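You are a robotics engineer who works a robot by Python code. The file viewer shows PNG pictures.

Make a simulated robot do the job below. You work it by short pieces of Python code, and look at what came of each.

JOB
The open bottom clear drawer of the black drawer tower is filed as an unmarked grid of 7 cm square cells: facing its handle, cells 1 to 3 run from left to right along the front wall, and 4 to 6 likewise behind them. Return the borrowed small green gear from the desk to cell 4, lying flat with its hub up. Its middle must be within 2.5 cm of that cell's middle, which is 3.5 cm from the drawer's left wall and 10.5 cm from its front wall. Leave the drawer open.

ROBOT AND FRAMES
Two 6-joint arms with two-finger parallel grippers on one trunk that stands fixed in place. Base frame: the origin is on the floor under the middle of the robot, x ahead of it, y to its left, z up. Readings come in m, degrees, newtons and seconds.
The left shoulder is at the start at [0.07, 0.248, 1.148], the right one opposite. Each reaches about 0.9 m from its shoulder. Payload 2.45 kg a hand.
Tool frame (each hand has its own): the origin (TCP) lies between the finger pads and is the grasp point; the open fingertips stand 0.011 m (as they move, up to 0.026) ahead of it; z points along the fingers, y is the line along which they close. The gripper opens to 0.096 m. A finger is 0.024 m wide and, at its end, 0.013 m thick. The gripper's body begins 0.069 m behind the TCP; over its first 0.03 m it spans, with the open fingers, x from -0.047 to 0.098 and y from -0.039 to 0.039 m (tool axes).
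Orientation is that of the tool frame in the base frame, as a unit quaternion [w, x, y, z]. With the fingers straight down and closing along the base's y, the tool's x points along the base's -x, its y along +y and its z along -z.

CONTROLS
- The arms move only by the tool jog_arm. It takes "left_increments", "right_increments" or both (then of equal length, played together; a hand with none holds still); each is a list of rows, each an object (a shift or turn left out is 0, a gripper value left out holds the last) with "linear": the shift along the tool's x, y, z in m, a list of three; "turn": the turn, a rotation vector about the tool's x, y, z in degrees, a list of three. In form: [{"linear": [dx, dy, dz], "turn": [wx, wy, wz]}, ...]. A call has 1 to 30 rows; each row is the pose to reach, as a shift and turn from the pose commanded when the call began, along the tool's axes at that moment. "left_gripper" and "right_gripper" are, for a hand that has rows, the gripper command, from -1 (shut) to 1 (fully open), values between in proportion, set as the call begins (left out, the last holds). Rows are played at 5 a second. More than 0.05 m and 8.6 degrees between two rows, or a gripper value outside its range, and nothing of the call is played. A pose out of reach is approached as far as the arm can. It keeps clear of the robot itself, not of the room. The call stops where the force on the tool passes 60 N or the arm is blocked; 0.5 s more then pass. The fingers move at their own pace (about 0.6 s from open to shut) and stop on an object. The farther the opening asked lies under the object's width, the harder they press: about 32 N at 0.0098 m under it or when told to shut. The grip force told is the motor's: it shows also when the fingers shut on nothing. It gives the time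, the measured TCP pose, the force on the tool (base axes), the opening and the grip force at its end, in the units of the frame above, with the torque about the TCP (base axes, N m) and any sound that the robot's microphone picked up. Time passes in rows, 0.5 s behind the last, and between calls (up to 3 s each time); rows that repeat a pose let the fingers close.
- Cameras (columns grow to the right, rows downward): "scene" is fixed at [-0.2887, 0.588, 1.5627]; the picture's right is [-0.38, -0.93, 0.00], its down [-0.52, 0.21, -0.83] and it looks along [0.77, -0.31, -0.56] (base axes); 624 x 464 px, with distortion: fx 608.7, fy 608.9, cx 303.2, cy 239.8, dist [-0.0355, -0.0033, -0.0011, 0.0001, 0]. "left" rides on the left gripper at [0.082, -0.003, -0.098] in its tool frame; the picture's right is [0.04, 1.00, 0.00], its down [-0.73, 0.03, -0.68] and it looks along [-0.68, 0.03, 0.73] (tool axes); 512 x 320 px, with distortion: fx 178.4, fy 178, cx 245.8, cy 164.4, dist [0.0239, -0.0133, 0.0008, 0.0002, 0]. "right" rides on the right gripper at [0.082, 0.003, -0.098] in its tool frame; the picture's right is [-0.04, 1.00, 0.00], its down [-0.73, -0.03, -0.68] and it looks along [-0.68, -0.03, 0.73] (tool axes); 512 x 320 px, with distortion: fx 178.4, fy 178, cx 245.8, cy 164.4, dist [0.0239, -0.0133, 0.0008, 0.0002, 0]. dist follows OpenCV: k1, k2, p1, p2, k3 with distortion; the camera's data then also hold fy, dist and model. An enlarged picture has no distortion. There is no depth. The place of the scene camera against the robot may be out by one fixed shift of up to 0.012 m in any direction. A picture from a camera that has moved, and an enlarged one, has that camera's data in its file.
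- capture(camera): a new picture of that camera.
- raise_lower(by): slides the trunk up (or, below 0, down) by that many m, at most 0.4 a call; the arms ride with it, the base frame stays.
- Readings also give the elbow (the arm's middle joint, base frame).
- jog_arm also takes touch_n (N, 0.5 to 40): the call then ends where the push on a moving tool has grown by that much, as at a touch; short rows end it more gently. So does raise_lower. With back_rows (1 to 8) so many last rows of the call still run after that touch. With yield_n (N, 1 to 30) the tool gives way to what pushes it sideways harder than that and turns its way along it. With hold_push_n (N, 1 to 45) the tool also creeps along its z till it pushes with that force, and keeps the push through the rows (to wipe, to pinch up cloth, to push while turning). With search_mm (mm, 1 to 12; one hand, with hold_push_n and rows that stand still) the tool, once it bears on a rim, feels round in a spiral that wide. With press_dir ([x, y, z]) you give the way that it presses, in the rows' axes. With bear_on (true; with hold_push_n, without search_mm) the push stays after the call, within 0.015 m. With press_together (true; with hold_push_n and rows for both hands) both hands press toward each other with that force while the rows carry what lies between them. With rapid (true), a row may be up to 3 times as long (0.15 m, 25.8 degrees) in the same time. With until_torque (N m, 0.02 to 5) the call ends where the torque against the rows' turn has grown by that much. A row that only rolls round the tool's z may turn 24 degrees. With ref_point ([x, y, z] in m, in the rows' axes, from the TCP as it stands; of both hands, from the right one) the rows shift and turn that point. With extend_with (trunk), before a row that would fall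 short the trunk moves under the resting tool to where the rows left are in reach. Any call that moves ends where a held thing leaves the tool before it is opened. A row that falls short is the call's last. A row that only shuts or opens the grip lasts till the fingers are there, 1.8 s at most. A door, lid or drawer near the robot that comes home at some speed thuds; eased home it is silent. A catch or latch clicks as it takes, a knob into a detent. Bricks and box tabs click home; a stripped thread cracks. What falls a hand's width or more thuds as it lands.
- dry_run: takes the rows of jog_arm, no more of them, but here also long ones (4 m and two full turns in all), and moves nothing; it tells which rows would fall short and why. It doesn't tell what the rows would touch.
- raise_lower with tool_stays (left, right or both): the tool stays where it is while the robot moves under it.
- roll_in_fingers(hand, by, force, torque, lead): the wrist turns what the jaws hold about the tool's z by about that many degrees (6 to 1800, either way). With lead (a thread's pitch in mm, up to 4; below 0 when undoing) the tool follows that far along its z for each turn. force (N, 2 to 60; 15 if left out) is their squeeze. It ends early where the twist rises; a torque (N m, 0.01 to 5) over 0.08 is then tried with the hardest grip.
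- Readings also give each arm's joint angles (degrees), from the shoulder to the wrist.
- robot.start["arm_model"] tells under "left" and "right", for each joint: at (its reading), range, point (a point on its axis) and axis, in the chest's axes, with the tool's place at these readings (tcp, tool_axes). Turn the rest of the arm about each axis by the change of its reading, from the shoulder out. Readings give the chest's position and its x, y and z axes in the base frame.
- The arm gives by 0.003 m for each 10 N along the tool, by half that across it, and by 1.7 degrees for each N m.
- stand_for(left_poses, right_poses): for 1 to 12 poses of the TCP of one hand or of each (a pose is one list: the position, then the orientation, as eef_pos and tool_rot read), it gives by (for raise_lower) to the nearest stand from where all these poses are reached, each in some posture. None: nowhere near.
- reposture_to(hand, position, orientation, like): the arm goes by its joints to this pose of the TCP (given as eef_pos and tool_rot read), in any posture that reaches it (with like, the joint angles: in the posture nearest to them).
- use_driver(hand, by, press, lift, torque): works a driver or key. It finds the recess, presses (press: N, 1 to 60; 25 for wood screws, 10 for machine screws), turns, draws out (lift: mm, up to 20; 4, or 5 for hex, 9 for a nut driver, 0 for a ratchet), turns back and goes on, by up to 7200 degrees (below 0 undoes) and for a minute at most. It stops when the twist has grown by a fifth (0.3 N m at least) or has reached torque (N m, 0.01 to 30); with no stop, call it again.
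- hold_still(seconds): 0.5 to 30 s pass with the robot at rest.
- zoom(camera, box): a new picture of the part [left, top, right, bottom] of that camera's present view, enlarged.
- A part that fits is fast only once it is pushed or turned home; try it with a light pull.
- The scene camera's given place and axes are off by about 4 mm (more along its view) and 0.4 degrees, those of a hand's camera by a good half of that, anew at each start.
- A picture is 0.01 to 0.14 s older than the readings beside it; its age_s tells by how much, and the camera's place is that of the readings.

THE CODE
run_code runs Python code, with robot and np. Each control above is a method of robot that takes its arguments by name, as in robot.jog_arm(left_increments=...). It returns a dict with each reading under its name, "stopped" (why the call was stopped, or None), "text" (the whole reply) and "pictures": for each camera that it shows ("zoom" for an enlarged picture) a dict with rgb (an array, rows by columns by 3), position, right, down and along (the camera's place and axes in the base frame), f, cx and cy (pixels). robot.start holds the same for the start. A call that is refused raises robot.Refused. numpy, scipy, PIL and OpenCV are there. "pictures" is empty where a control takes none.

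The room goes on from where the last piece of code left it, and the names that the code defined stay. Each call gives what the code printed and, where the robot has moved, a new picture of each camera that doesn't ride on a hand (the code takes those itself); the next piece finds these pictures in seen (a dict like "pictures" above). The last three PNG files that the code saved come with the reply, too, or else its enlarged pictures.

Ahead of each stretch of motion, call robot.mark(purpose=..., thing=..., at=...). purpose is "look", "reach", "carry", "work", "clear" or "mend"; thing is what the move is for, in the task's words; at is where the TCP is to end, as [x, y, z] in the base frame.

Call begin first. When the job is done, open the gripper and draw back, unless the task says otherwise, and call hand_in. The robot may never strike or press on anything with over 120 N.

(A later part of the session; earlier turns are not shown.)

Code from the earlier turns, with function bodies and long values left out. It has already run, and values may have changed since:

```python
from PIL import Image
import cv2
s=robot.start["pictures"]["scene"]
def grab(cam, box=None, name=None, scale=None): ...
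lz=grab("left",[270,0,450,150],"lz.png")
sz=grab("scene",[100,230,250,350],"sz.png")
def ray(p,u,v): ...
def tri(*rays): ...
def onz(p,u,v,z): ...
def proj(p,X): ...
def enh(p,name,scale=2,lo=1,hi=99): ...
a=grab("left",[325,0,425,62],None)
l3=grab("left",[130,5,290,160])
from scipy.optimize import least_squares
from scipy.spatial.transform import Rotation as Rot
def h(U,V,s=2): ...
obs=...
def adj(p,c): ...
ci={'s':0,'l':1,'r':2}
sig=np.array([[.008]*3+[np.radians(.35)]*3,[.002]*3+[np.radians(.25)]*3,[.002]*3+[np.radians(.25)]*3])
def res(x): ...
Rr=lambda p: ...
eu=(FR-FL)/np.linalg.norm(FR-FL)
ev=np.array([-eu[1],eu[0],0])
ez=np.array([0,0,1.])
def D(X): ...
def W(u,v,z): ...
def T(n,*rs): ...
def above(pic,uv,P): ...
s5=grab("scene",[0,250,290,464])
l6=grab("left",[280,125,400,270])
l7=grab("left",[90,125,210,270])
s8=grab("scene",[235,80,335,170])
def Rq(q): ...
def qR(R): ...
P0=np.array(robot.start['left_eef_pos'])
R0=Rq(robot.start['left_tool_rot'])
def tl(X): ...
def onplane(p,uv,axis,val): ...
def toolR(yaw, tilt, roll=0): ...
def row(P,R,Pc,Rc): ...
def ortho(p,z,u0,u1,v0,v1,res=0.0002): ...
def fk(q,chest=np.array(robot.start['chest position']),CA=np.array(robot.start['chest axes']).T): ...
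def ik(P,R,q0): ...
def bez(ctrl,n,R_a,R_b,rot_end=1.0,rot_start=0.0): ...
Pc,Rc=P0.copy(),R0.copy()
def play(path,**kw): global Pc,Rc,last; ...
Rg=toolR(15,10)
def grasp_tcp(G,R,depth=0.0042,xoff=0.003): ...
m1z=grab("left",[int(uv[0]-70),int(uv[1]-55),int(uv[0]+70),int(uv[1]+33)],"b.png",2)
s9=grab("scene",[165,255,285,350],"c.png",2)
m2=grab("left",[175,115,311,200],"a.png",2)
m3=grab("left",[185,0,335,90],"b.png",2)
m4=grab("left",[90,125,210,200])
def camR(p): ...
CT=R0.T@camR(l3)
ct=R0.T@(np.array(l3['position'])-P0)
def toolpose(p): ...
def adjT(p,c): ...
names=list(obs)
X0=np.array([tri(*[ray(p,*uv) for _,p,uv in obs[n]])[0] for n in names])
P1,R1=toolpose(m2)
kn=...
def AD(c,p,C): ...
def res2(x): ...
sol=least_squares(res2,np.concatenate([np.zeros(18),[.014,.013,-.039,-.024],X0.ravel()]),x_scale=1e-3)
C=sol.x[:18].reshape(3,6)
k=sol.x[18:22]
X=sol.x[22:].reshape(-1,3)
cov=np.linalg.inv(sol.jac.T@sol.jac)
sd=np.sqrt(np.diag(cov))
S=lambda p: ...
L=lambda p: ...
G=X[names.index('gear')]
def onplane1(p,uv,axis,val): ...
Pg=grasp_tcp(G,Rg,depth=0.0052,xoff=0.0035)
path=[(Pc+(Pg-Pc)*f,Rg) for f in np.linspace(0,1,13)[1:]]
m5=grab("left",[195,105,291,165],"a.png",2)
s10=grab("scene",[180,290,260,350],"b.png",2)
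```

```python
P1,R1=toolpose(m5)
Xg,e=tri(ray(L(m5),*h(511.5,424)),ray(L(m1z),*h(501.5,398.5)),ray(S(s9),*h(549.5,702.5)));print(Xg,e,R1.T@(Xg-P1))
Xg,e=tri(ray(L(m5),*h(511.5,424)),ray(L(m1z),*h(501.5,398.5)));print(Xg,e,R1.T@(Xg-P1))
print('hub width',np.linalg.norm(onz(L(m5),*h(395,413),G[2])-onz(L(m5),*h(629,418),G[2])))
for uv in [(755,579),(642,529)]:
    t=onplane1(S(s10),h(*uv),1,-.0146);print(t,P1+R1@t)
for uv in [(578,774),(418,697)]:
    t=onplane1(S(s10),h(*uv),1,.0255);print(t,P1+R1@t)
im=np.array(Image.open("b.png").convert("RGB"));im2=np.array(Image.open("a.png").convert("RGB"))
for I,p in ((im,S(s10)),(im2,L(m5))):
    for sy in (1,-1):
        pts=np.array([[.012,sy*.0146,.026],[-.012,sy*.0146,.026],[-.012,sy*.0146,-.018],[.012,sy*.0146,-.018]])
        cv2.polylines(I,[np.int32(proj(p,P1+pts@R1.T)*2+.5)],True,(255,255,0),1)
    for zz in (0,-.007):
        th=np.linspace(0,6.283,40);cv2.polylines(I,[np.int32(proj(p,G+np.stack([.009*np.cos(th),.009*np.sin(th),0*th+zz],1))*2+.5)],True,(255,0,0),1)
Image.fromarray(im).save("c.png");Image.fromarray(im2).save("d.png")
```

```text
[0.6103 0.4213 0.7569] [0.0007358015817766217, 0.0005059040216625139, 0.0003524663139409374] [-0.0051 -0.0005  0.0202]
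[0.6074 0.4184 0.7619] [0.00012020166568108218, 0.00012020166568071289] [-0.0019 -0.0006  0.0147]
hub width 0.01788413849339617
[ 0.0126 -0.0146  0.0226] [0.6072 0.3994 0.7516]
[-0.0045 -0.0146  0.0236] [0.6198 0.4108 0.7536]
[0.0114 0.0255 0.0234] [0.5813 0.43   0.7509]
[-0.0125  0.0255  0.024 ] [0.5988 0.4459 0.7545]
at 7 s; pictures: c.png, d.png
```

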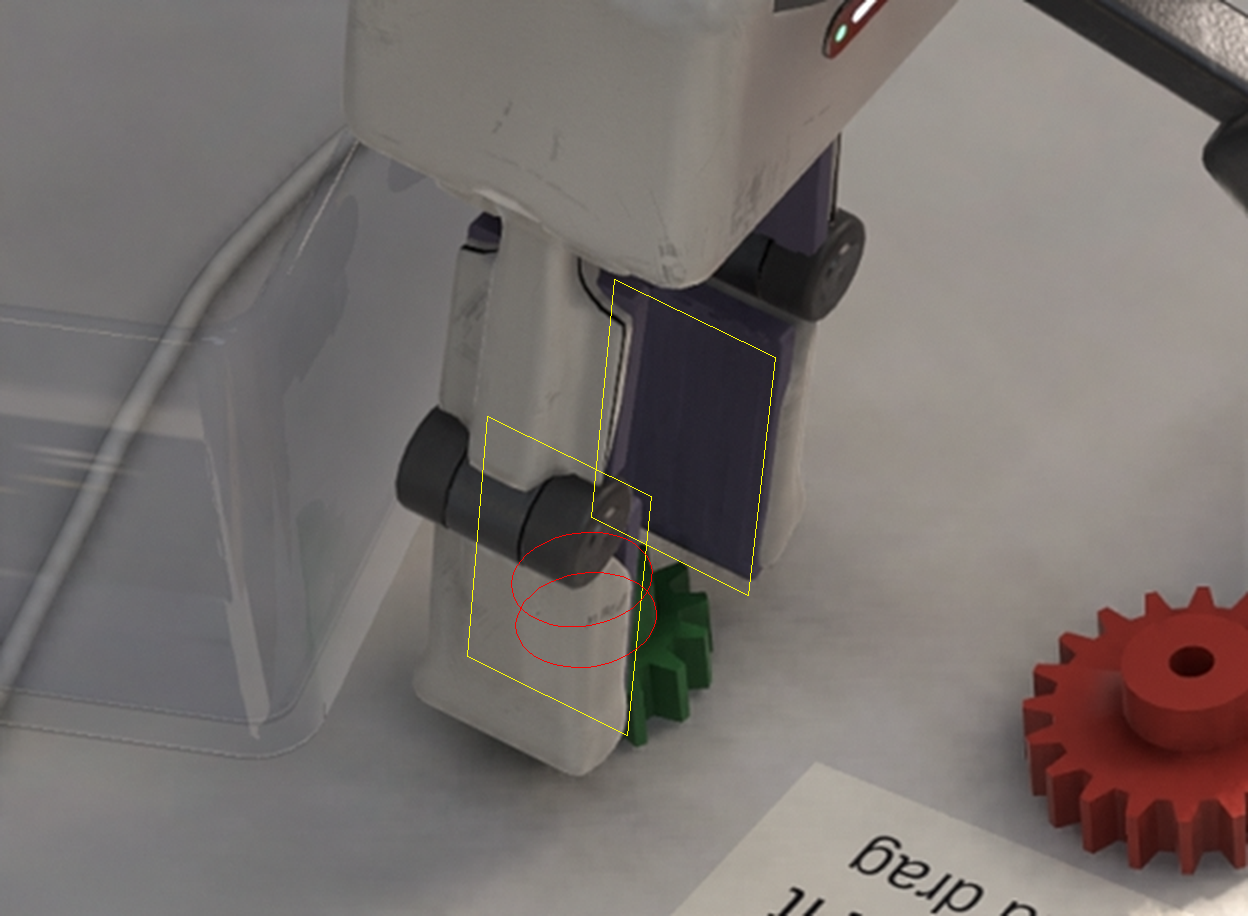

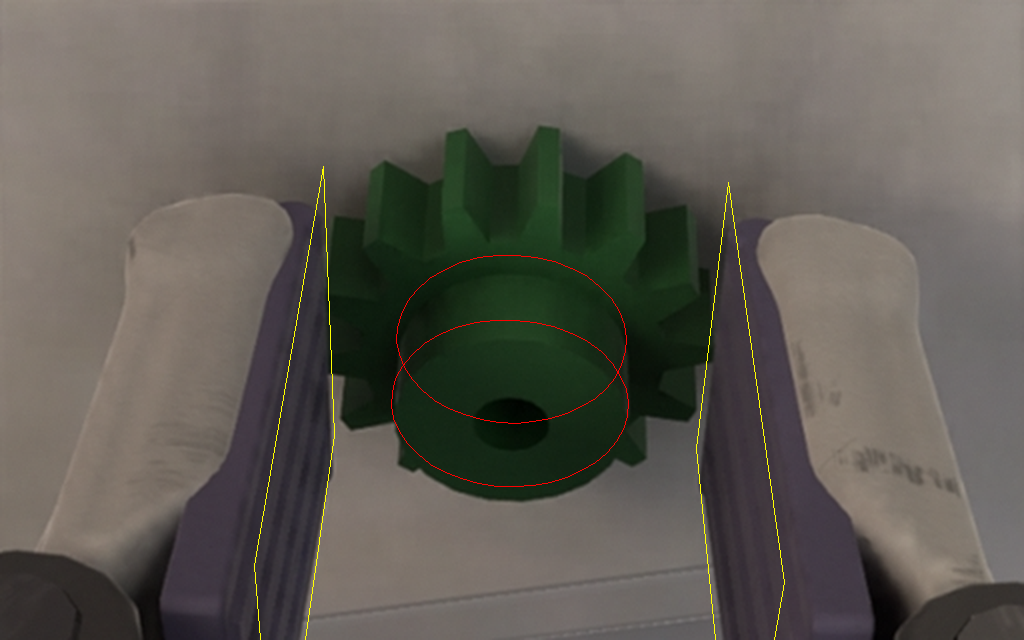

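```python
Pg2=Pc-0.0013*ez+0.001*ev
robot.mark(purpose="reach",thing="small green gear",at=Pg2.tolist())
play([(Pg2,Rg)],touch_n=3.0)
if not last['stopped']:
    play([(Pg2,Rg)],left_gripper=0.0125/0.048-1)
m6=grab("left",[195,105,291,165],"a.png",2)
s10=grab("scene",[180,290,260,350],"b.png",2)
```

```text
time: 7.5
left_eef_pos: [0.6039, 0.4176, 0.7751]
left_tool_rot: [0.081, -0.359, 0.929, 0.03]
left_ft_force: [-0.4, -0.3, 0.9]
left_wrist_torque: [0.04, -0.01, -0.03]
left_finger_gap: 0.0291
left_finger_force: 0.1
left_joint angles: [111.5, 19.6, 0.0, 85.4, -35.5, -18.8, 56.6]
left_elbow: [0.4124, 0.3769, 1.249]
right_eef_pos: [0.6801, -0.2487, 1.0097]
right_tool_rot: [-0.001, 0.0, 1.0, 0.0]
right_ft_force: [-0.1, 0.4, 1.0]
right_wrist_torque: [-0.02, -0.03, 0.0]
right_finger_gap: 0.0961
right_finger_force: 0.1
right_joint angles: [126.8, 0.0, 0.0, 66.8, 0.0, -59.8, 0.0]
right_elbow: [0.3873, -0.2466, 1.351]
left joints allow a turn about the tool's z of: [230.0, -110.0]
trunk travel left (down, up): [-0.633, 0.207]
chest position: [0.0062, -0.0003, 1.1475]
chest axes: [[1.0, 0.0, -0.0049], [0.0, 1.0, -0.0007], [0.0049, 0.0007, 1.0]]
D [ 0.0311 -0.0343  0.7751] err [-0.0011  0.001   0.0003] [ 0.1362  0.0875 -0.026 ]
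time: 8.2
left_eef_pos: [0.6038, 0.4166, 0.776]
left_tool_rot: [0.08, -0.359, 0.929, 0.029]
left_ft_force: [-0.2, -1.6, 2.6]
left_mean force: [-0.16, -0.06, 0.49]
left_wrist_torque: [-0.02, -0.05, -0.03]
left_finger_gap: 0.018
left_finger_force: 15.5
left_joint angles: [111.5, 19.6, 0.0, 85.3, -35.1, -18.9, 56.1]
left_elbow: [0.4118, 0.3751, 1.2491]
right_eef_pos: [0.6799, -0.2489, 1.0098]
right_tool_rot: [-0.001, 0.0, 1.0, 0.0]
right_ft_force: [0.4, 0.1, 0.4]
right_mean force: [0.41, -0.38, -0.01]
right_wrist_torque: [0.03, 0.02, -0.03]
right_finger_gap: 0.0961
right_finger_force: 0.1
right_joint angles: [126.8, 0.0, 0.0, 66.8, 0.0, -59.8, 0.0]
right_elbow: [0.3873, -0.2466, 1.351]
left joints allow a turn about the tool's z of: [230.0, -110.0]
trunk travel left (down, up): [-0.633, 0.207]
chest position: [0.0059, -0.0005, 1.1476]
chest axes: [[1.0, 0.0, -0.0046], [0.0, 1.0, -0.0005], [0.0046, 0.0005, 1.0]]
D [ 0.0316 -0.0352  0.776 ] err [-0.0012 -0.      0.0012] [ 0.2016  0.2352 -0.0317]
at 8 s; pictures: scene, a.png, b.png
```

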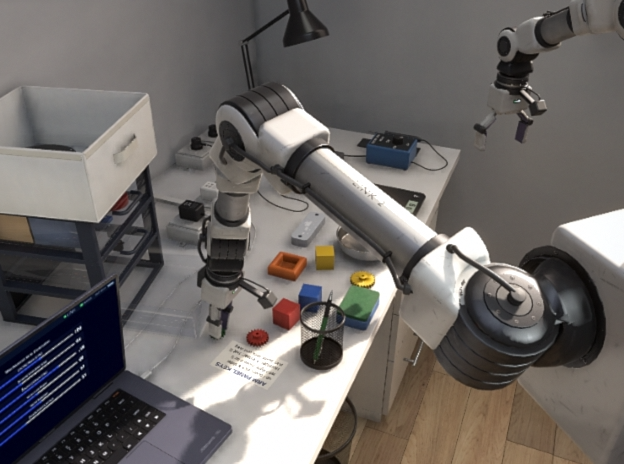

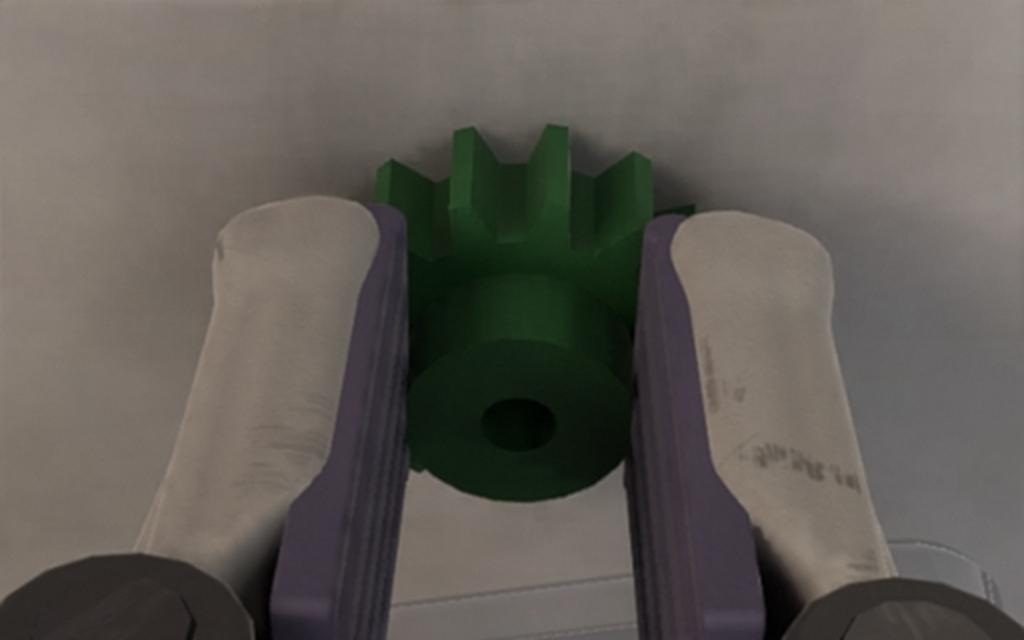

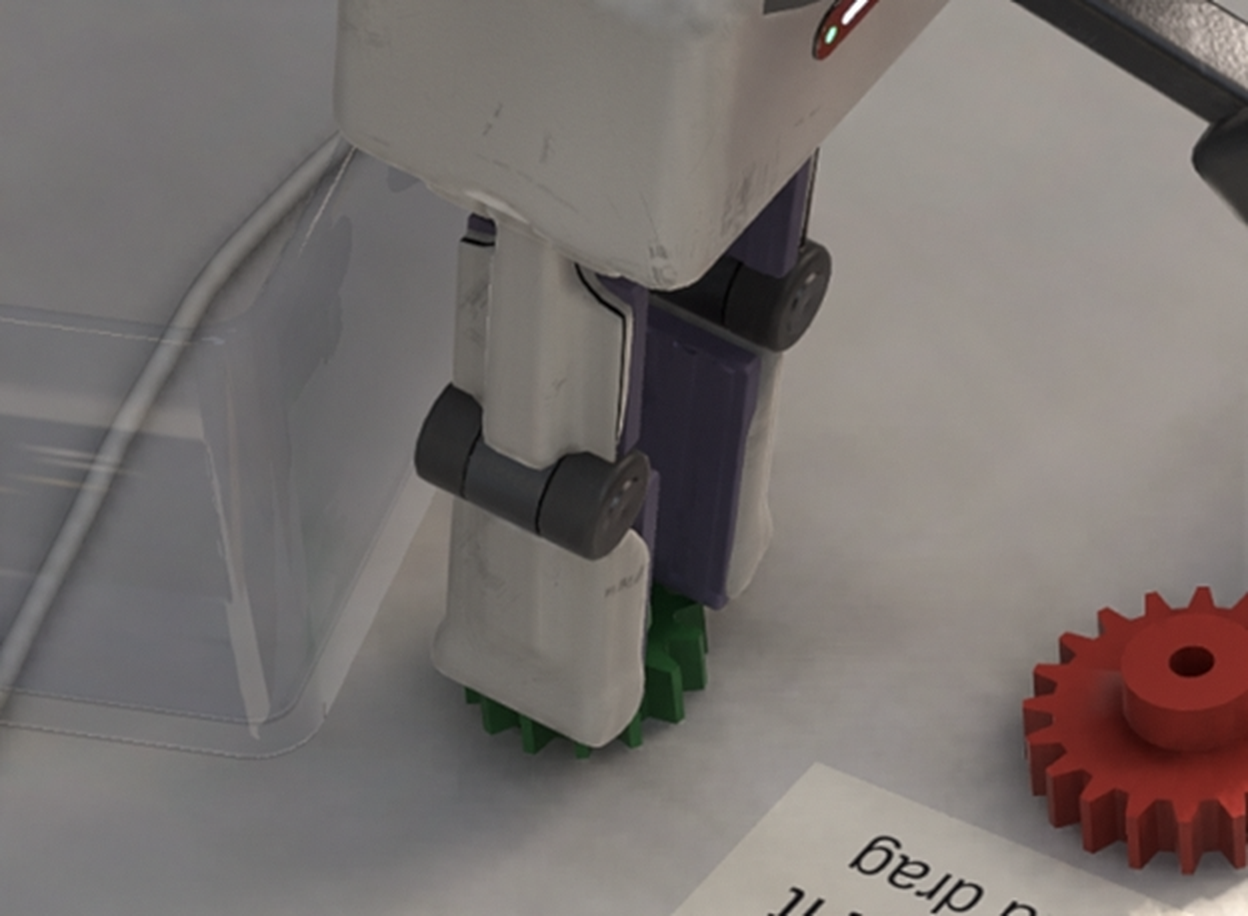

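```python
Ph,Rh=toolpose(m6)
g_tool=Rh.T@(onz(L(m6),*h(519,424),0.7566)-Ph);print(g_tool)
def st(im):
    a_=im.astype(float);l_,h_=np.percentile(a_[a_.sum(2)>200],[3,97]);return (np.clip((a_-l_)/(h_-l_),0,1)*255).astype(np.uint8)
Image.fromarray(np.hstack([st(ortho(L(a),0.822,-0.02,0.04,-0.02,0.05,.0001)),st(ortho(S(s10),0.822,-0.02,0.04,-0.02,0.05,.0001))])).save("a.png")
Image.fromarray(np.hstack([st(ortho(L(lz),0.822,-0.03,0.24,-0.03,0.2,.0004)),st(ortho(S(sz),0.822,-0.03,0.24,-0.03,0.2,.0004))])).save("b.png")
```

```text
[-0.0057  0.0001  0.0199]
at 8 s; pictures: a.png, b.png
```

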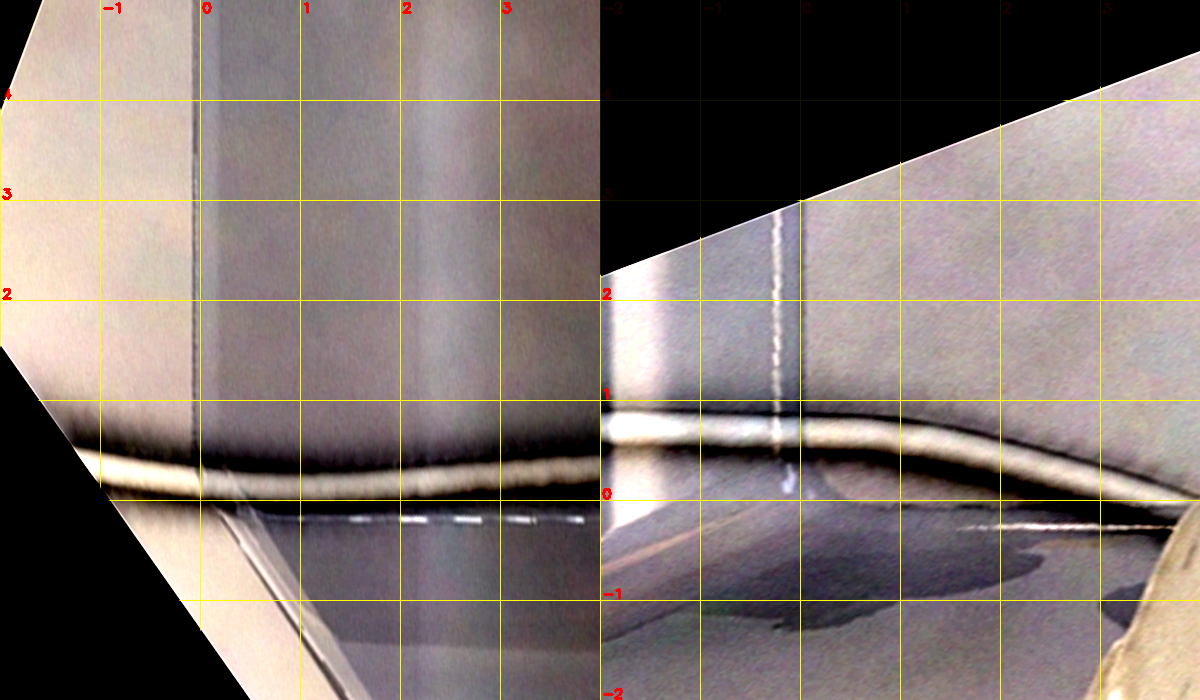

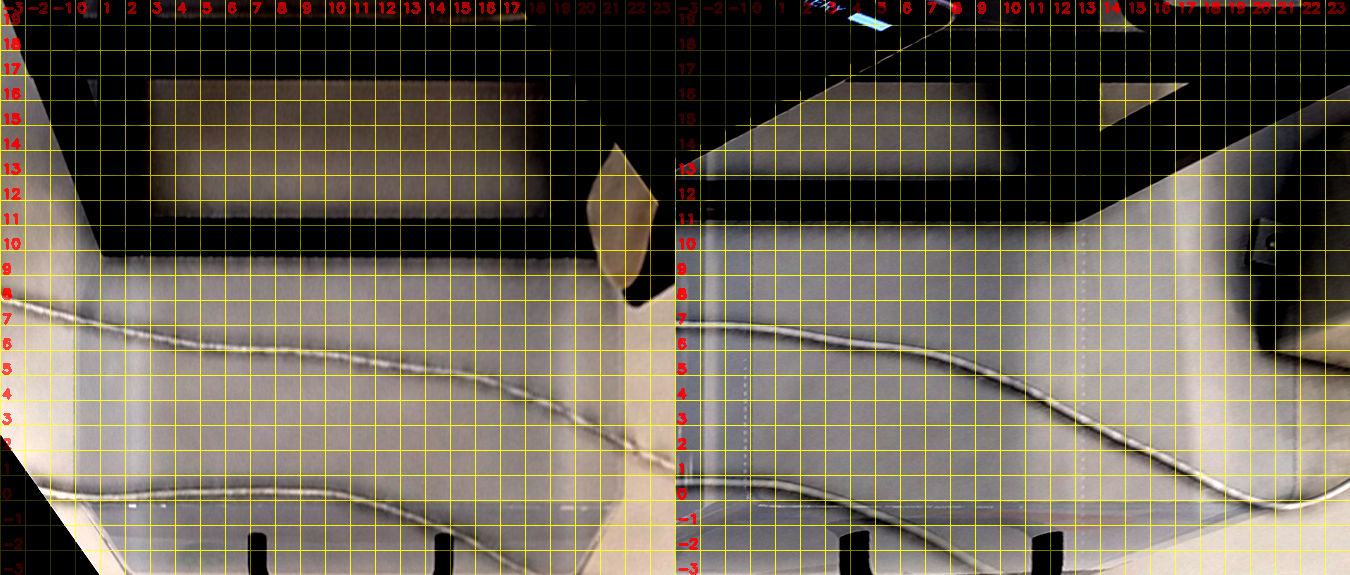

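```python
Rp=toolR(0,10)
Gt=W(0.0402,0.104,0.7712)
Pp=Gt-Rp@g_tool; Pab=Pp-0.07*Rp[:,2]
print(D(Pp),D(Pab))
path=bez([Pc,W(0.030,-0.047,0.87),W(0.032,-0.065,0.93),W(0.04,0.065,0.92),Pab],16,Rg,Rp,rot_start=0.38,rot_end=0.95)
cl=[]
for p,R in path:
    g=D(p+R@g_tool); dv=max(abs(g[1]+0.0015)-0.0015-0.018,0); dz=max(g[2]-0.0165-0.821,0); cl.append(np.hypot(dv,dz))
print(np.round(cl,3),np.array([D(p) for p,R in path]))
dr=robot.dry_run(left_increments=[row(p,R,Pc,Rc) for p,R in path])['text'];print(dr)
if min(cl)>0.006 and min(cl[5:])>0.012 and 'every row' in dr:
    robot.mark(purpose="carry",thing="small green gear",at=Pab.tolist())
    play(path)
    m7=grab("left",[195,105,291,165],"a.png",2)
    m8=grab("left",None,"b.png",2)
    s11=grab("scene",[60,170,280,345],"c.png",2)
```

```text
[0.0403 0.0949 0.7898] [0.0403 0.0828 0.8587]
[0.005 0.006 0.008 0.01  0.011 0.012 0.02  0.039 0.048 0.049 0.054 0.061
 0.067 0.071 0.073 0.074] [[ 0.0325 -0.0348  0.7772]
 [ 0.0323 -0.0358  0.7843]
 [ 0.0321 -0.0374  0.7958]
 [ 0.0318 -0.0394  0.8114]
 [ 0.0316 -0.0412  0.8304]
 [ 0.0317 -0.0413  0.8522]
 [ 0.0323 -0.0367  0.8753]
 [ 0.0336 -0.0223  0.8948]
 [ 0.0354  0.0002  0.9038]
 [ 0.037   0.0237  0.9033]
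 [ 0.0384  0.0445  0.8971]
 [ 0.0393  0.0611  0.8878]
 [ 0.0399  0.0726  0.8772]
 [ 0.0402  0.0792  0.8676]
 [ 0.0403  0.082   0.861 ]
 [ 0.0403  0.0828  0.8587]]
every row is in reach
at 8 s; pictures: scene
```

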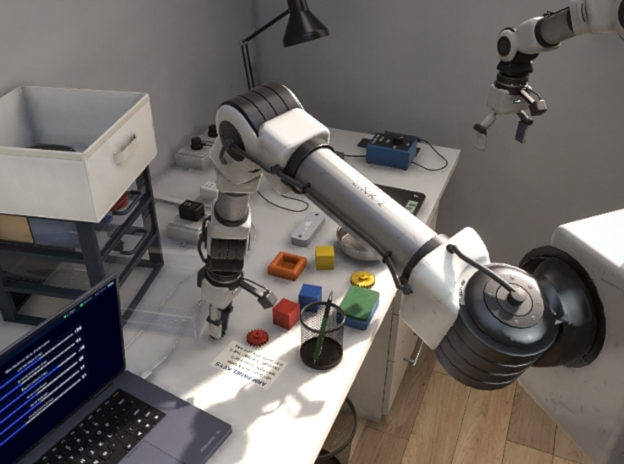

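```python
robot.mark(purpose="carry",thing="small green gear",at=Pab.tolist())
play(path)
m7=grab("left",[195,105,291,165],"a.png",2)
m8=grab("left",None,"b.png",2)
s11=grab("scene",[60,170,280,345],"c.png",2)
```

```text
time: 11.6
left_eef_pos: [0.6736, 0.5124, 0.86]
left_tool_rot: [0.075, -0.477, 0.875, 0.042]
left_ft_force: [0.2, -0.9, 0.0]
left_wrist_torque: [-0.01, 0.0, -0.01]
left_finger_gap: 0.018
left_finger_force: 15.3
left_joint angles: [110.9, 24.5, 0.0, 59.0, -20.5, -43.3, 47.7]
left_elbow: [0.4004, 0.4022, 1.2403]
right_eef_pos: [0.6802, -0.2484, 1.0098]
right_tool_rot: [-0.001, 0.0, 1.0, -0.001]
right_ft_force: [-0.4, -0.5, 0.1]
right_wrist_torque: [0.01, 0.02, 0.0]
right_finger_gap: 0.0961
right_finger_force: 0.1
right_joint angles: [126.9, 0.0, 0.0, 66.9, 0.0, -59.8, 0.0]
right_elbow: [0.3873, -0.2466, 1.351]
left joints allow a turn about the tool's z of: [220.0, -120.0]
trunk travel left (down, up): [-0.633, 0.207]
chest position: [0.0065, 0.0001, 1.1475]
chest axes: [[1.0, 0.0, -0.0051], [0.0, 1.0, -0.001], [0.0051, 0.001, 1.0]]
D [0.0384 0.0831 0.86  ] err [-0.0014  0.0013  0.0013] [-0.1032  0.1409  0.0583]
at 12 s; pictures: scene, a.png, b.png, c.png
```

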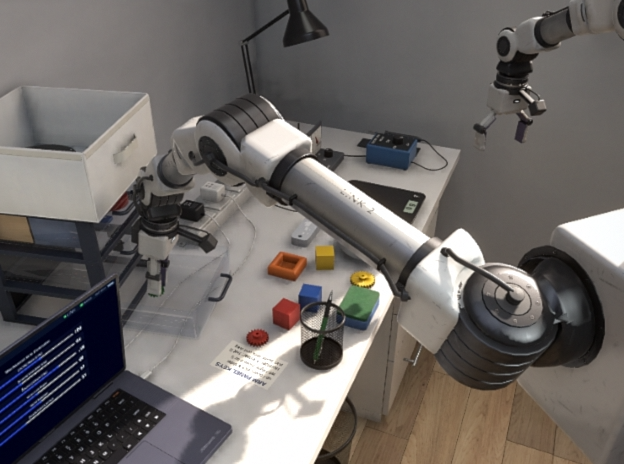

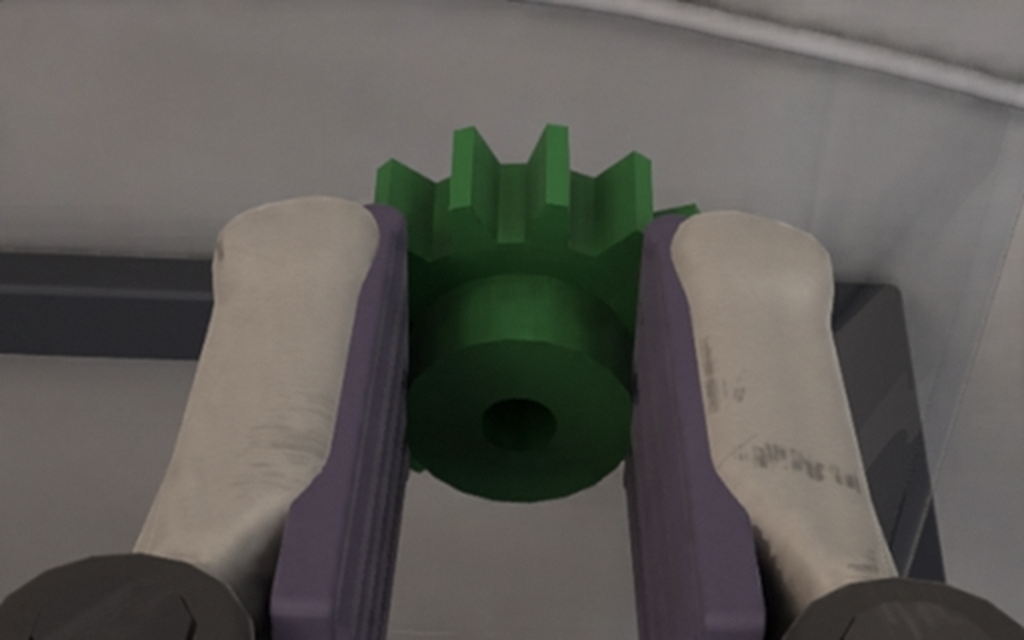

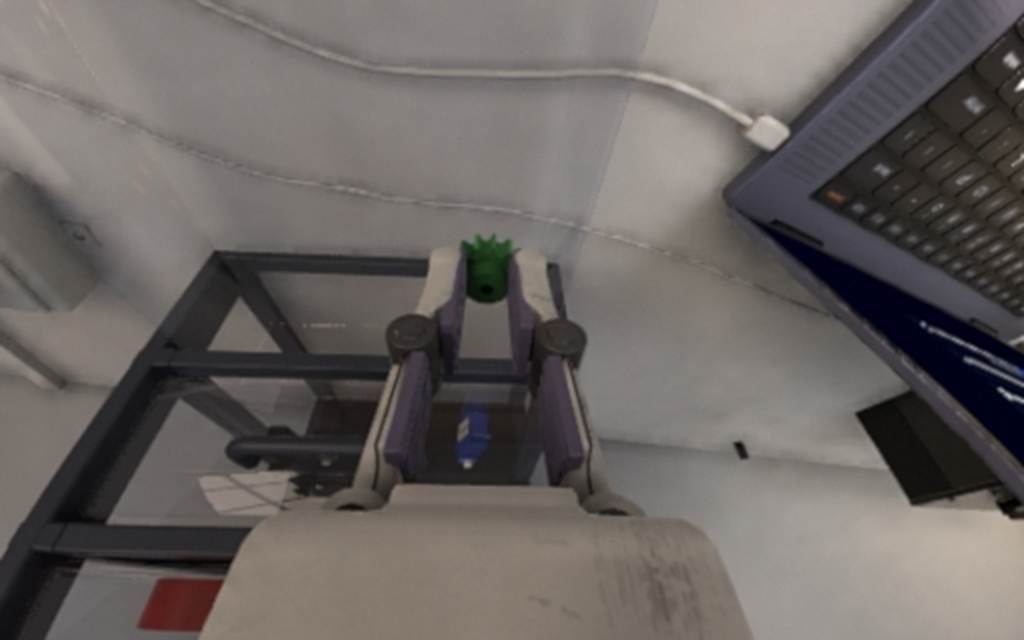

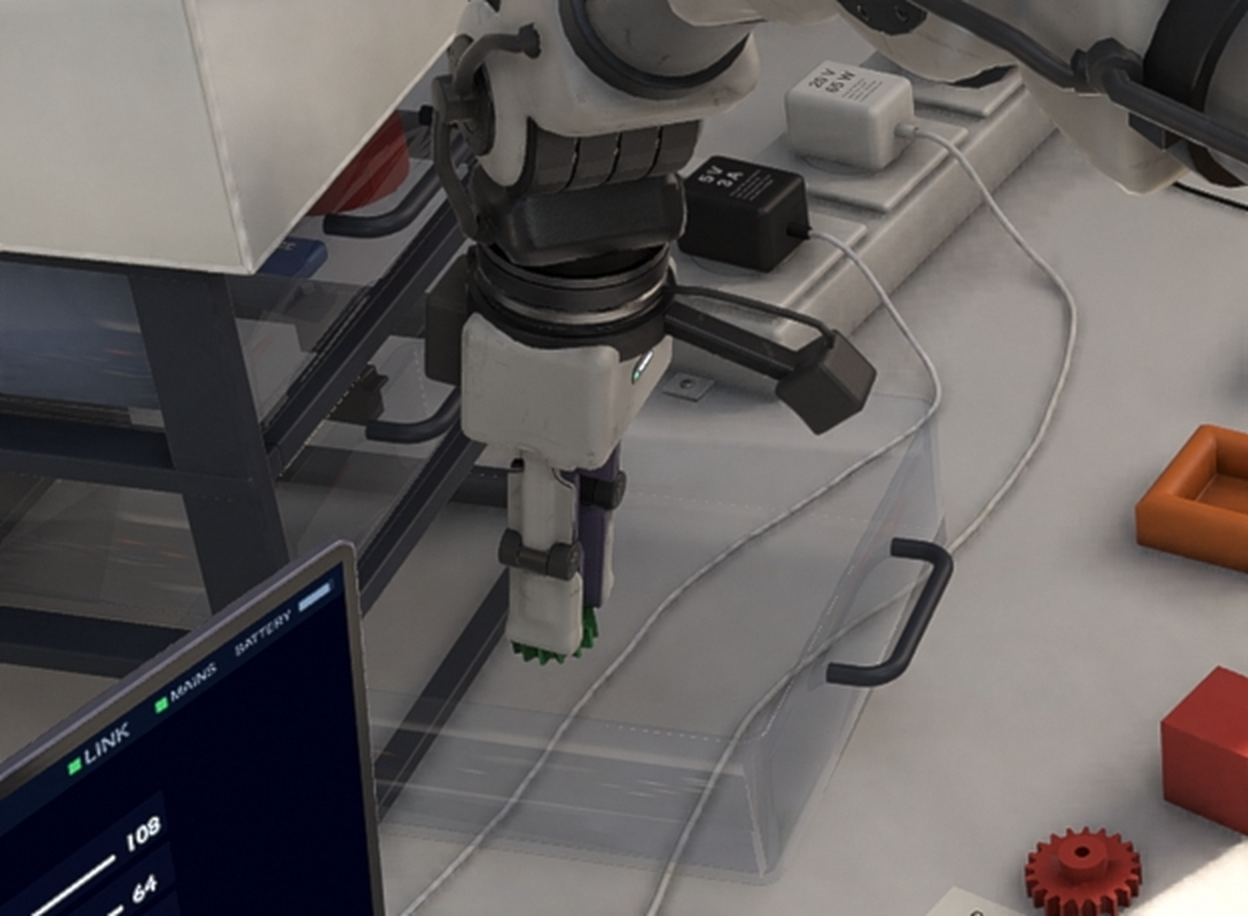

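```python
print('left rim',D(onz(L(m8),*h(657,5),.821)),D(onz(L(m8),*h(590,215),.821)))
Pend=Pp+0.0012*eu
n=14
path=[(Pc+(Pend-Pc)*f,Rp) for f in np.linspace(0,1,n+1)[1:-1]]
path+=[(Pend+dz*ez,Rp) for dz in (0.0025,0.001,0,-0.001,-0.002,-0.003,-0.004,-0.005,-0.006,-0.007)]
robot.mark(purpose="carry",thing="small green gear",at=Pend.tolist())
play(path,touch_n=2.5)
m9=grab("left",[185,100,315,190],"a.png",2)
s12=grab("scene",[110,240,230,345],"b.png",2)
Ph,Rh=toolpose(m9);print('hub top',D(Ph+Rh@g_tool))
```

```text
left rim [-0.0016  0.0061  0.821 ] [-0.0005  0.0673  0.821 ]
time: 16.1
left_eef_pos: [0.682, 0.5214, 0.7892]
left_tool_rot: [0.075, -0.477, 0.875, 0.042]
left_ft_force: [-0.2, 0.3, 0.6]
left_wrist_torque: [0.0, 0.0, -0.03]
left_finger_gap: 0.018
left_finger_force: 15.6
left_joint angles: [99.1, 23.5, 0.0, 48.1, -13.5, -42.5, 43.0]
left_elbow: [0.4171, 0.3985, 1.1723]
right_eef_pos: [0.6801, -0.2485, 1.0097]
right_tool_rot: [-0.001, 0.0, 1.0, -0.001]
right_ft_force: [-0.1, -0.2, 0.1]
right_wrist_torque: [-0.03, 0.01, 0.01]
right_finger_gap: 0.0961
right_finger_force: 0.1
right_joint angles: [126.9, 0.0, 0.0, 66.9, 0.0, -59.8, 0.0]
right_elbow: [0.3873, -0.2466, 1.351]
left joints allow a turn about the tool's z of: [210.0, -130.0]
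trunk travel left (down, up): [-0.633, 0.207]
chest position: [0.0064, 0.0001, 1.1475]
chest axes: [[1.0, 0.0, -0.0051], [0.0, 1.0, -0.001], [0.0051, 0.001, 1.0]]
stopped in row 20 (left hand): the force on the tool changed by as much as was asked; the commanded pose now lies on the row's line, as far along as the tool got
D [0.0406 0.0952 0.7892] err [-0.0006  0.0007  0.0064] [-0.1032  0.1409  0.0583]
hub top [0.0404 0.1037 0.7714]
at 16 s; pictures: scene, a.png, b.png
```

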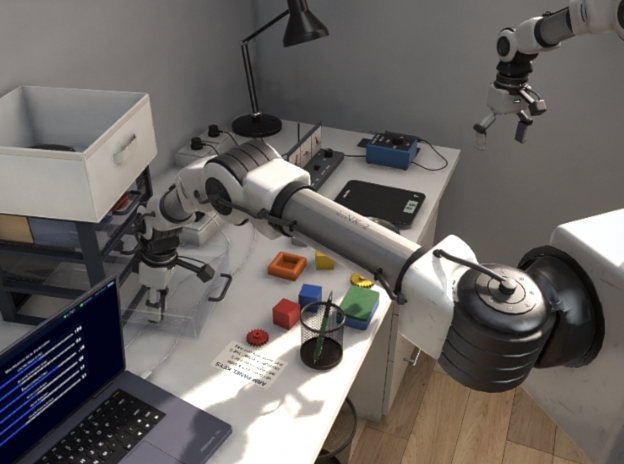

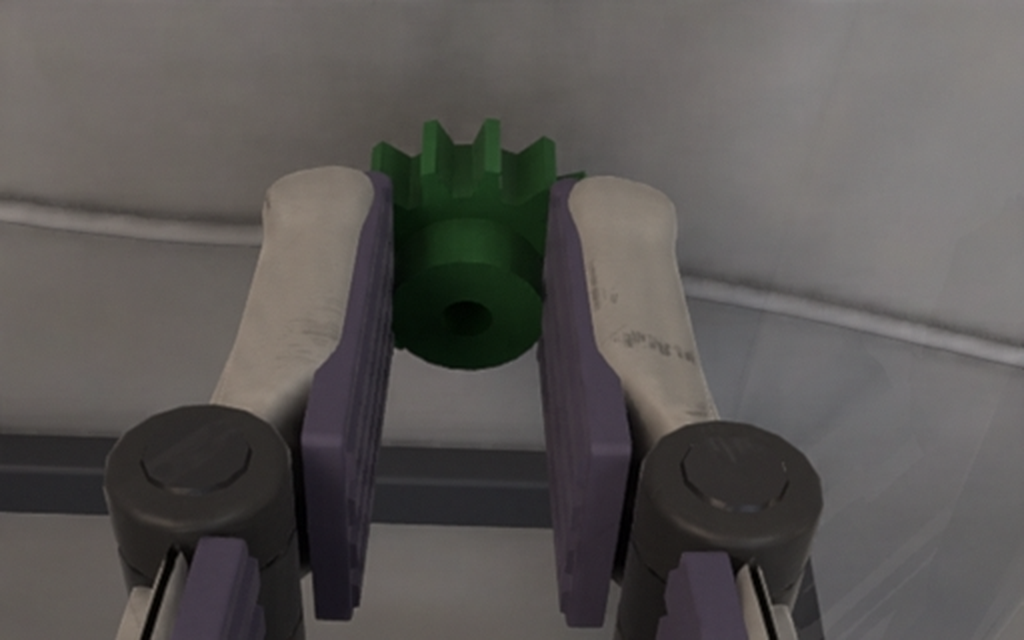

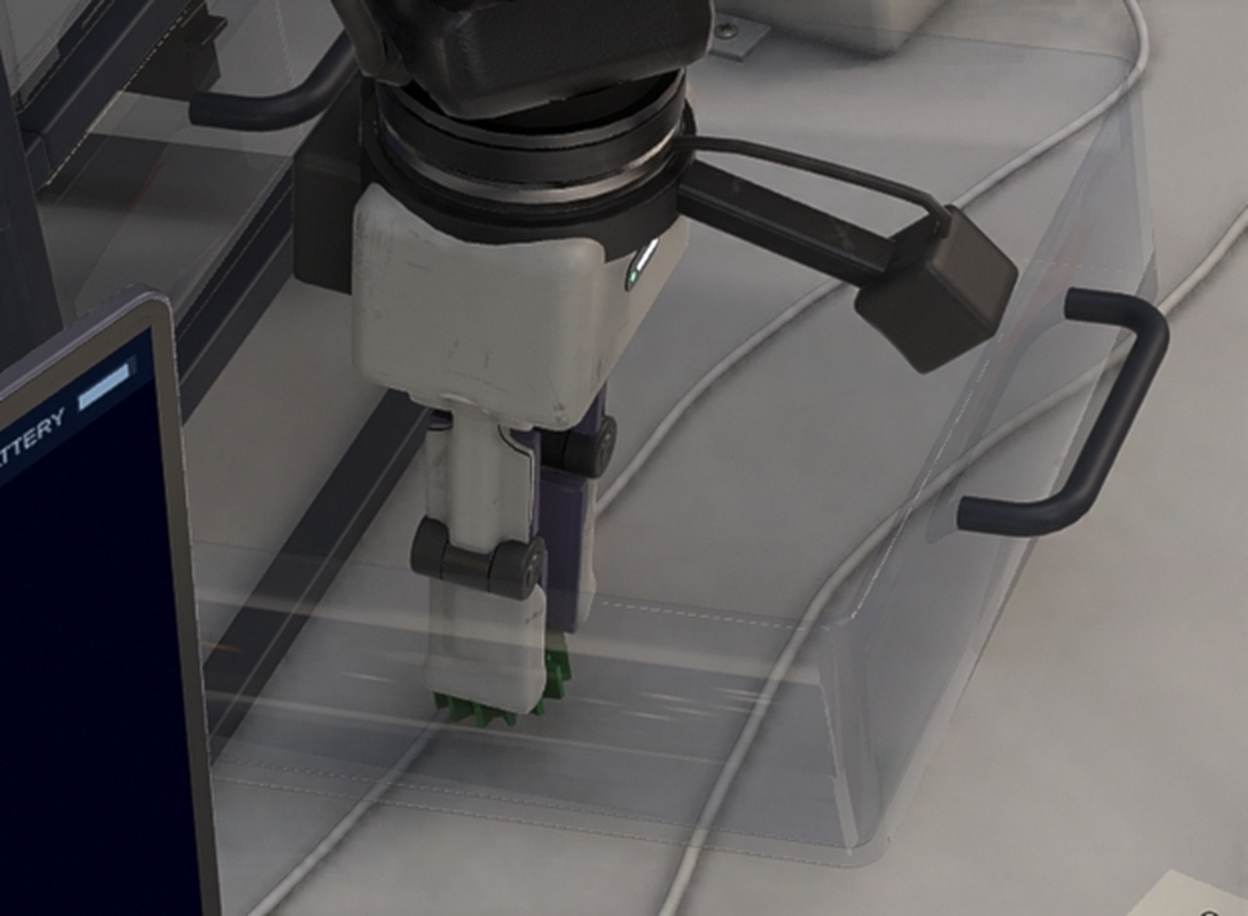

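```python
Pout=W(0.06,-0.03,0.97)
robot.mark(purpose="clear",thing="small green gear",at=Pout.tolist())
play([(Pc,Rc)],left_gripper=0.026/0.048-1)
if last['left_finger_gap']>0.023:
    path=bez([Pc,Pc-0.10*Rc[:,2],Pc-0.16*Rc[:,2],Pout],13,Rc,Rc)
    play(path)
    s13=grab("scene",[110,240,230,345],"a.png",2)
    s14=grab("scene",[135,298,175,332],"b.png",2)
    m10=grab("left")
    uv=proj(L(m10),Gt)[0];print(uv)
    m11=grab("left",[int(uv[0]-110),max(int(uv[1]-110),0),int(uv[0]+90),int(uv[1]+30)],"c.png",2)
```

```text
time: 16.9
left_eef_pos: [0.6822, 0.5218, 0.7887]
left_tool_rot: [0.074, -0.476, 0.875, 0.042]
left_ft_force: [0.3, 0.7, -0.4]
left_mean force: [0.17, 0.16, -0.15]
left_wrist_torque: [-0.03, -0.05, -0.03]
left_finger_gap: 0.026
left_finger_force: 0.0
left_joint angles: [98.8, 23.5, 0.0, 47.6, -13.2, -42.8, 42.8]
left_elbow: [0.4146, 0.3987, 1.1698]
right_eef_pos: [0.68, -0.2485, 1.0098]
right_tool_rot: [-0.001, 0.0, 1.0, -0.001]
right_ft_force: [-0.5, -0.4, 0.2]
right_mean force: [-0.23, 0.01, 0.03]
right_wrist_torque: [-0.01, 0.03, -0.03]
right_finger_gap: 0.0961
right_finger_force: 0.0
right_joint angles: [126.9, 0.0, 0.0, 66.9, 0.0, -59.8, 0.0]
right_elbow: [0.3873, -0.2466, 1.351]
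left joints allow a turn about the tool's z of: [210.0, -130.0]
trunk travel left (down, up): [-0.633, 0.207]
chest position: [0.0063, -0.0, 1.1475]
chest axes: [[1.0, 0.0, -0.005], [0.0, 1.0, -0.001], [0.005, 0.001, 1.0]]
D [0.0406 0.0957 0.7887] err [ 0.0002  0.0004 -0.0005] [-0.0461  0.0955  0.1051]
time: 19.8
left_eef_pos: [0.628, 0.4056, 0.9704]
left_tool_rot: [0.076, -0.477, 0.875, 0.042]
left_ft_force: [-0.7, 0.2, -0.4]
left_wrist_torque: [0.0, 0.01, 0.0]
left_finger_gap: 0.026
left_finger_force: 0.1
left_joint angles: [132.3, 16.9, 0.0, 85.2, -27.9, -41.7, 64.2]
left_elbow: [0.3582, 0.3549, 1.3678]
right_eef_pos: [0.68, -0.2489, 1.0097]
right_tool_rot: [-0.001, 0.0, 1.0, 0.0]
right_ft_force: [0.0, 0.0, -0.6]
right_wrist_torque: [0.0, 0.02, 0.01]
right_finger_gap: 0.0961
right_finger_force: 0.1
right_joint angles: [126.8, 0.0, 0.0, 66.8, 0.0, -59.9, 0.0]
right_elbow: [0.3873, -0.2466, 1.351]
left joints allow a turn about the tool's z of: [230.0, -110.0]
trunk travel left (down, up): [-0.633, 0.207]
chest position: [0.006, -0.0005, 1.1475]
chest axes: [[1.0, 0.0, -0.0047], [-0.0001, 1.0, -0.0005], [0.0047, 0.0005, 1.0]]
D [ 0.0579 -0.0314  0.9704] err [-0.0025 -0.      0.0004] [ 0.0546 -0.1002 -0.0048]
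[252.5275 124.0366]
at 20 s; pictures: scene, a.png, b.png, c.png
```

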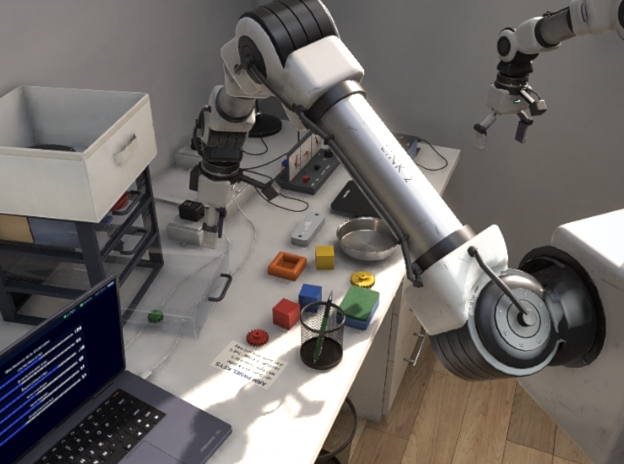

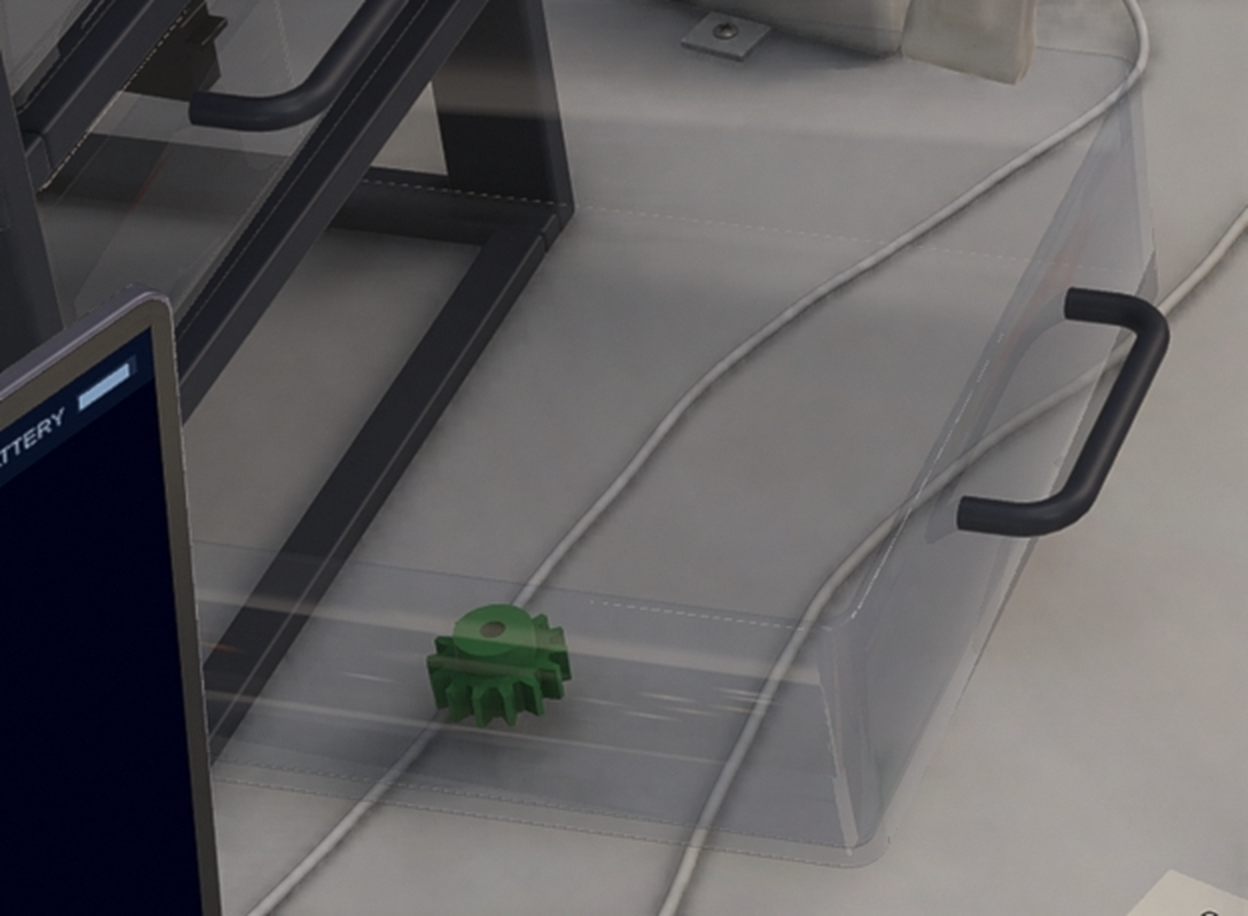

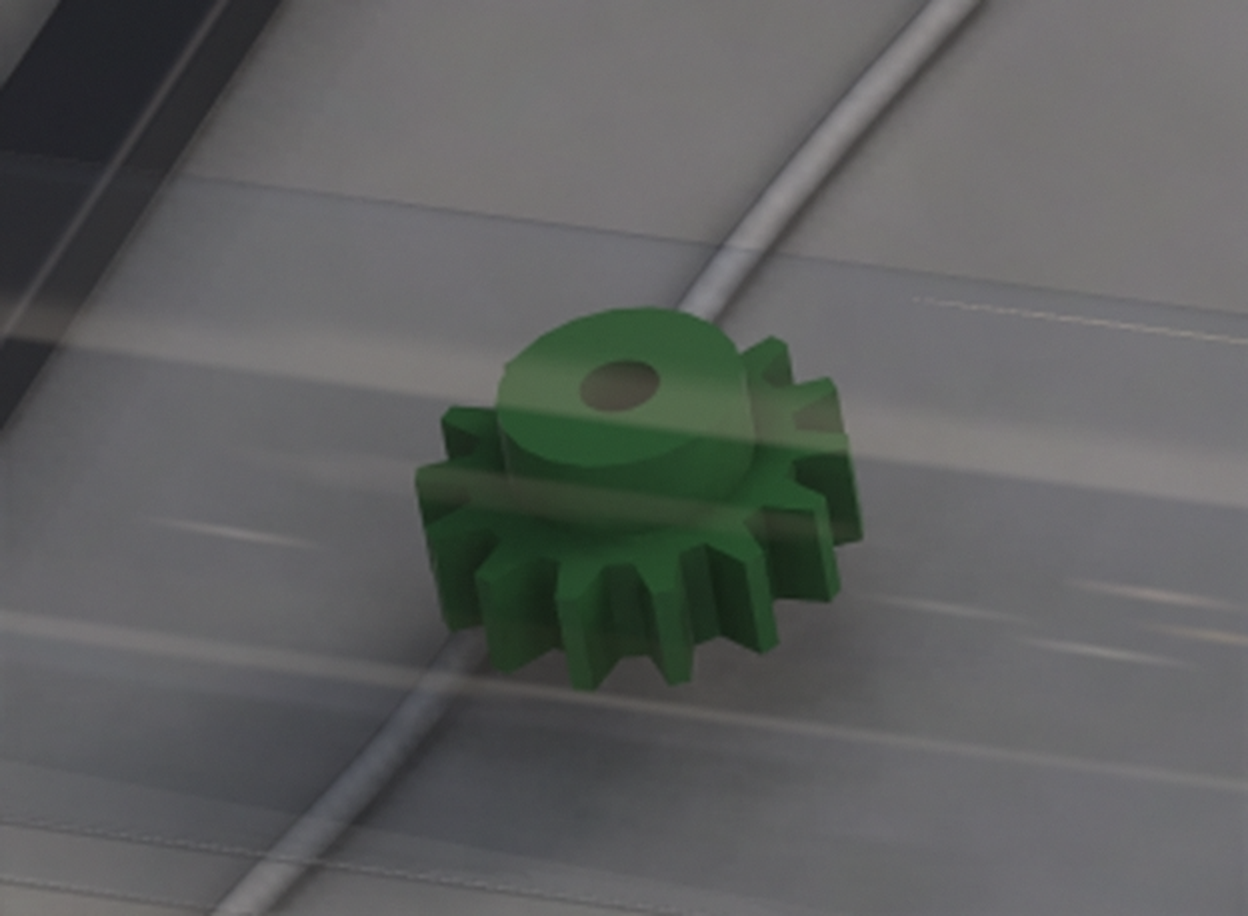

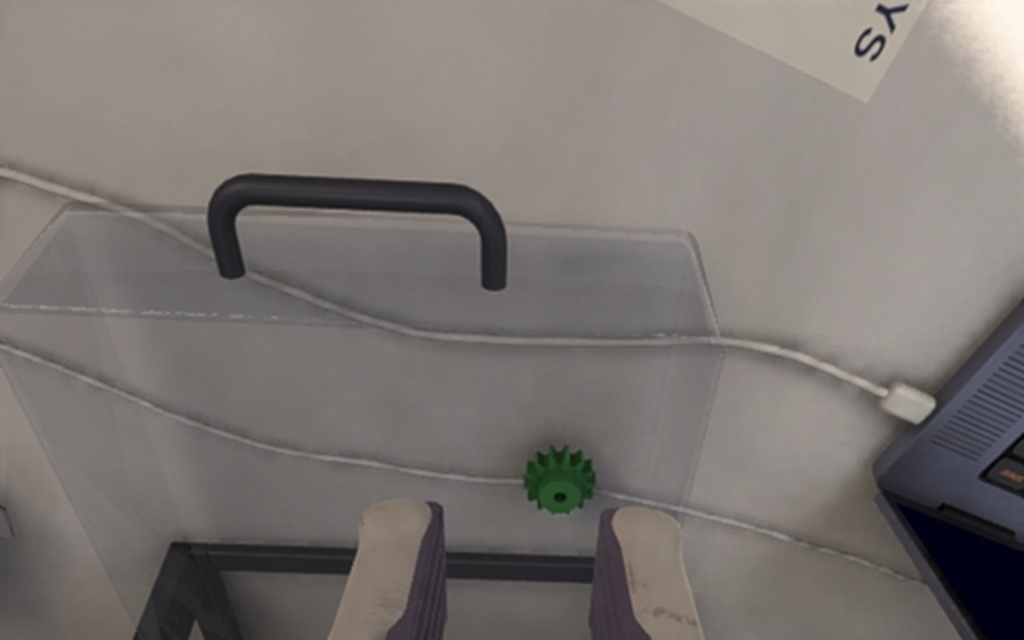

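```python
Xg,e=tri(ray(S(s14),*h(620,386)),ray(L(m11),*h(560,497)));d=D(Xg);print(d,e,'from left',d[0]-0.0016,'from front',d[1],'off',np.hypot(d[0]-0.0366,d[1]-0.105))
print('handle root',D(tri(ray(S(s13),*h(961,512)),ray(L(m11),*h(494,285)))[0]))
Image.fromarray(np.hstack([s['rgb'],seen['scene']['rgb']])).save("a.png")
```

```text
[0.0405 0.1024 0.7699] [7.417228907590405e-05, 7.417228907598396e-05] from left 0.0388808158907154 from front 0.1024107884590478 off 0.004665270451048813
handle root [ 0.0687 -0.0024  0.7984]
at 20 s; pictures: a.png
```

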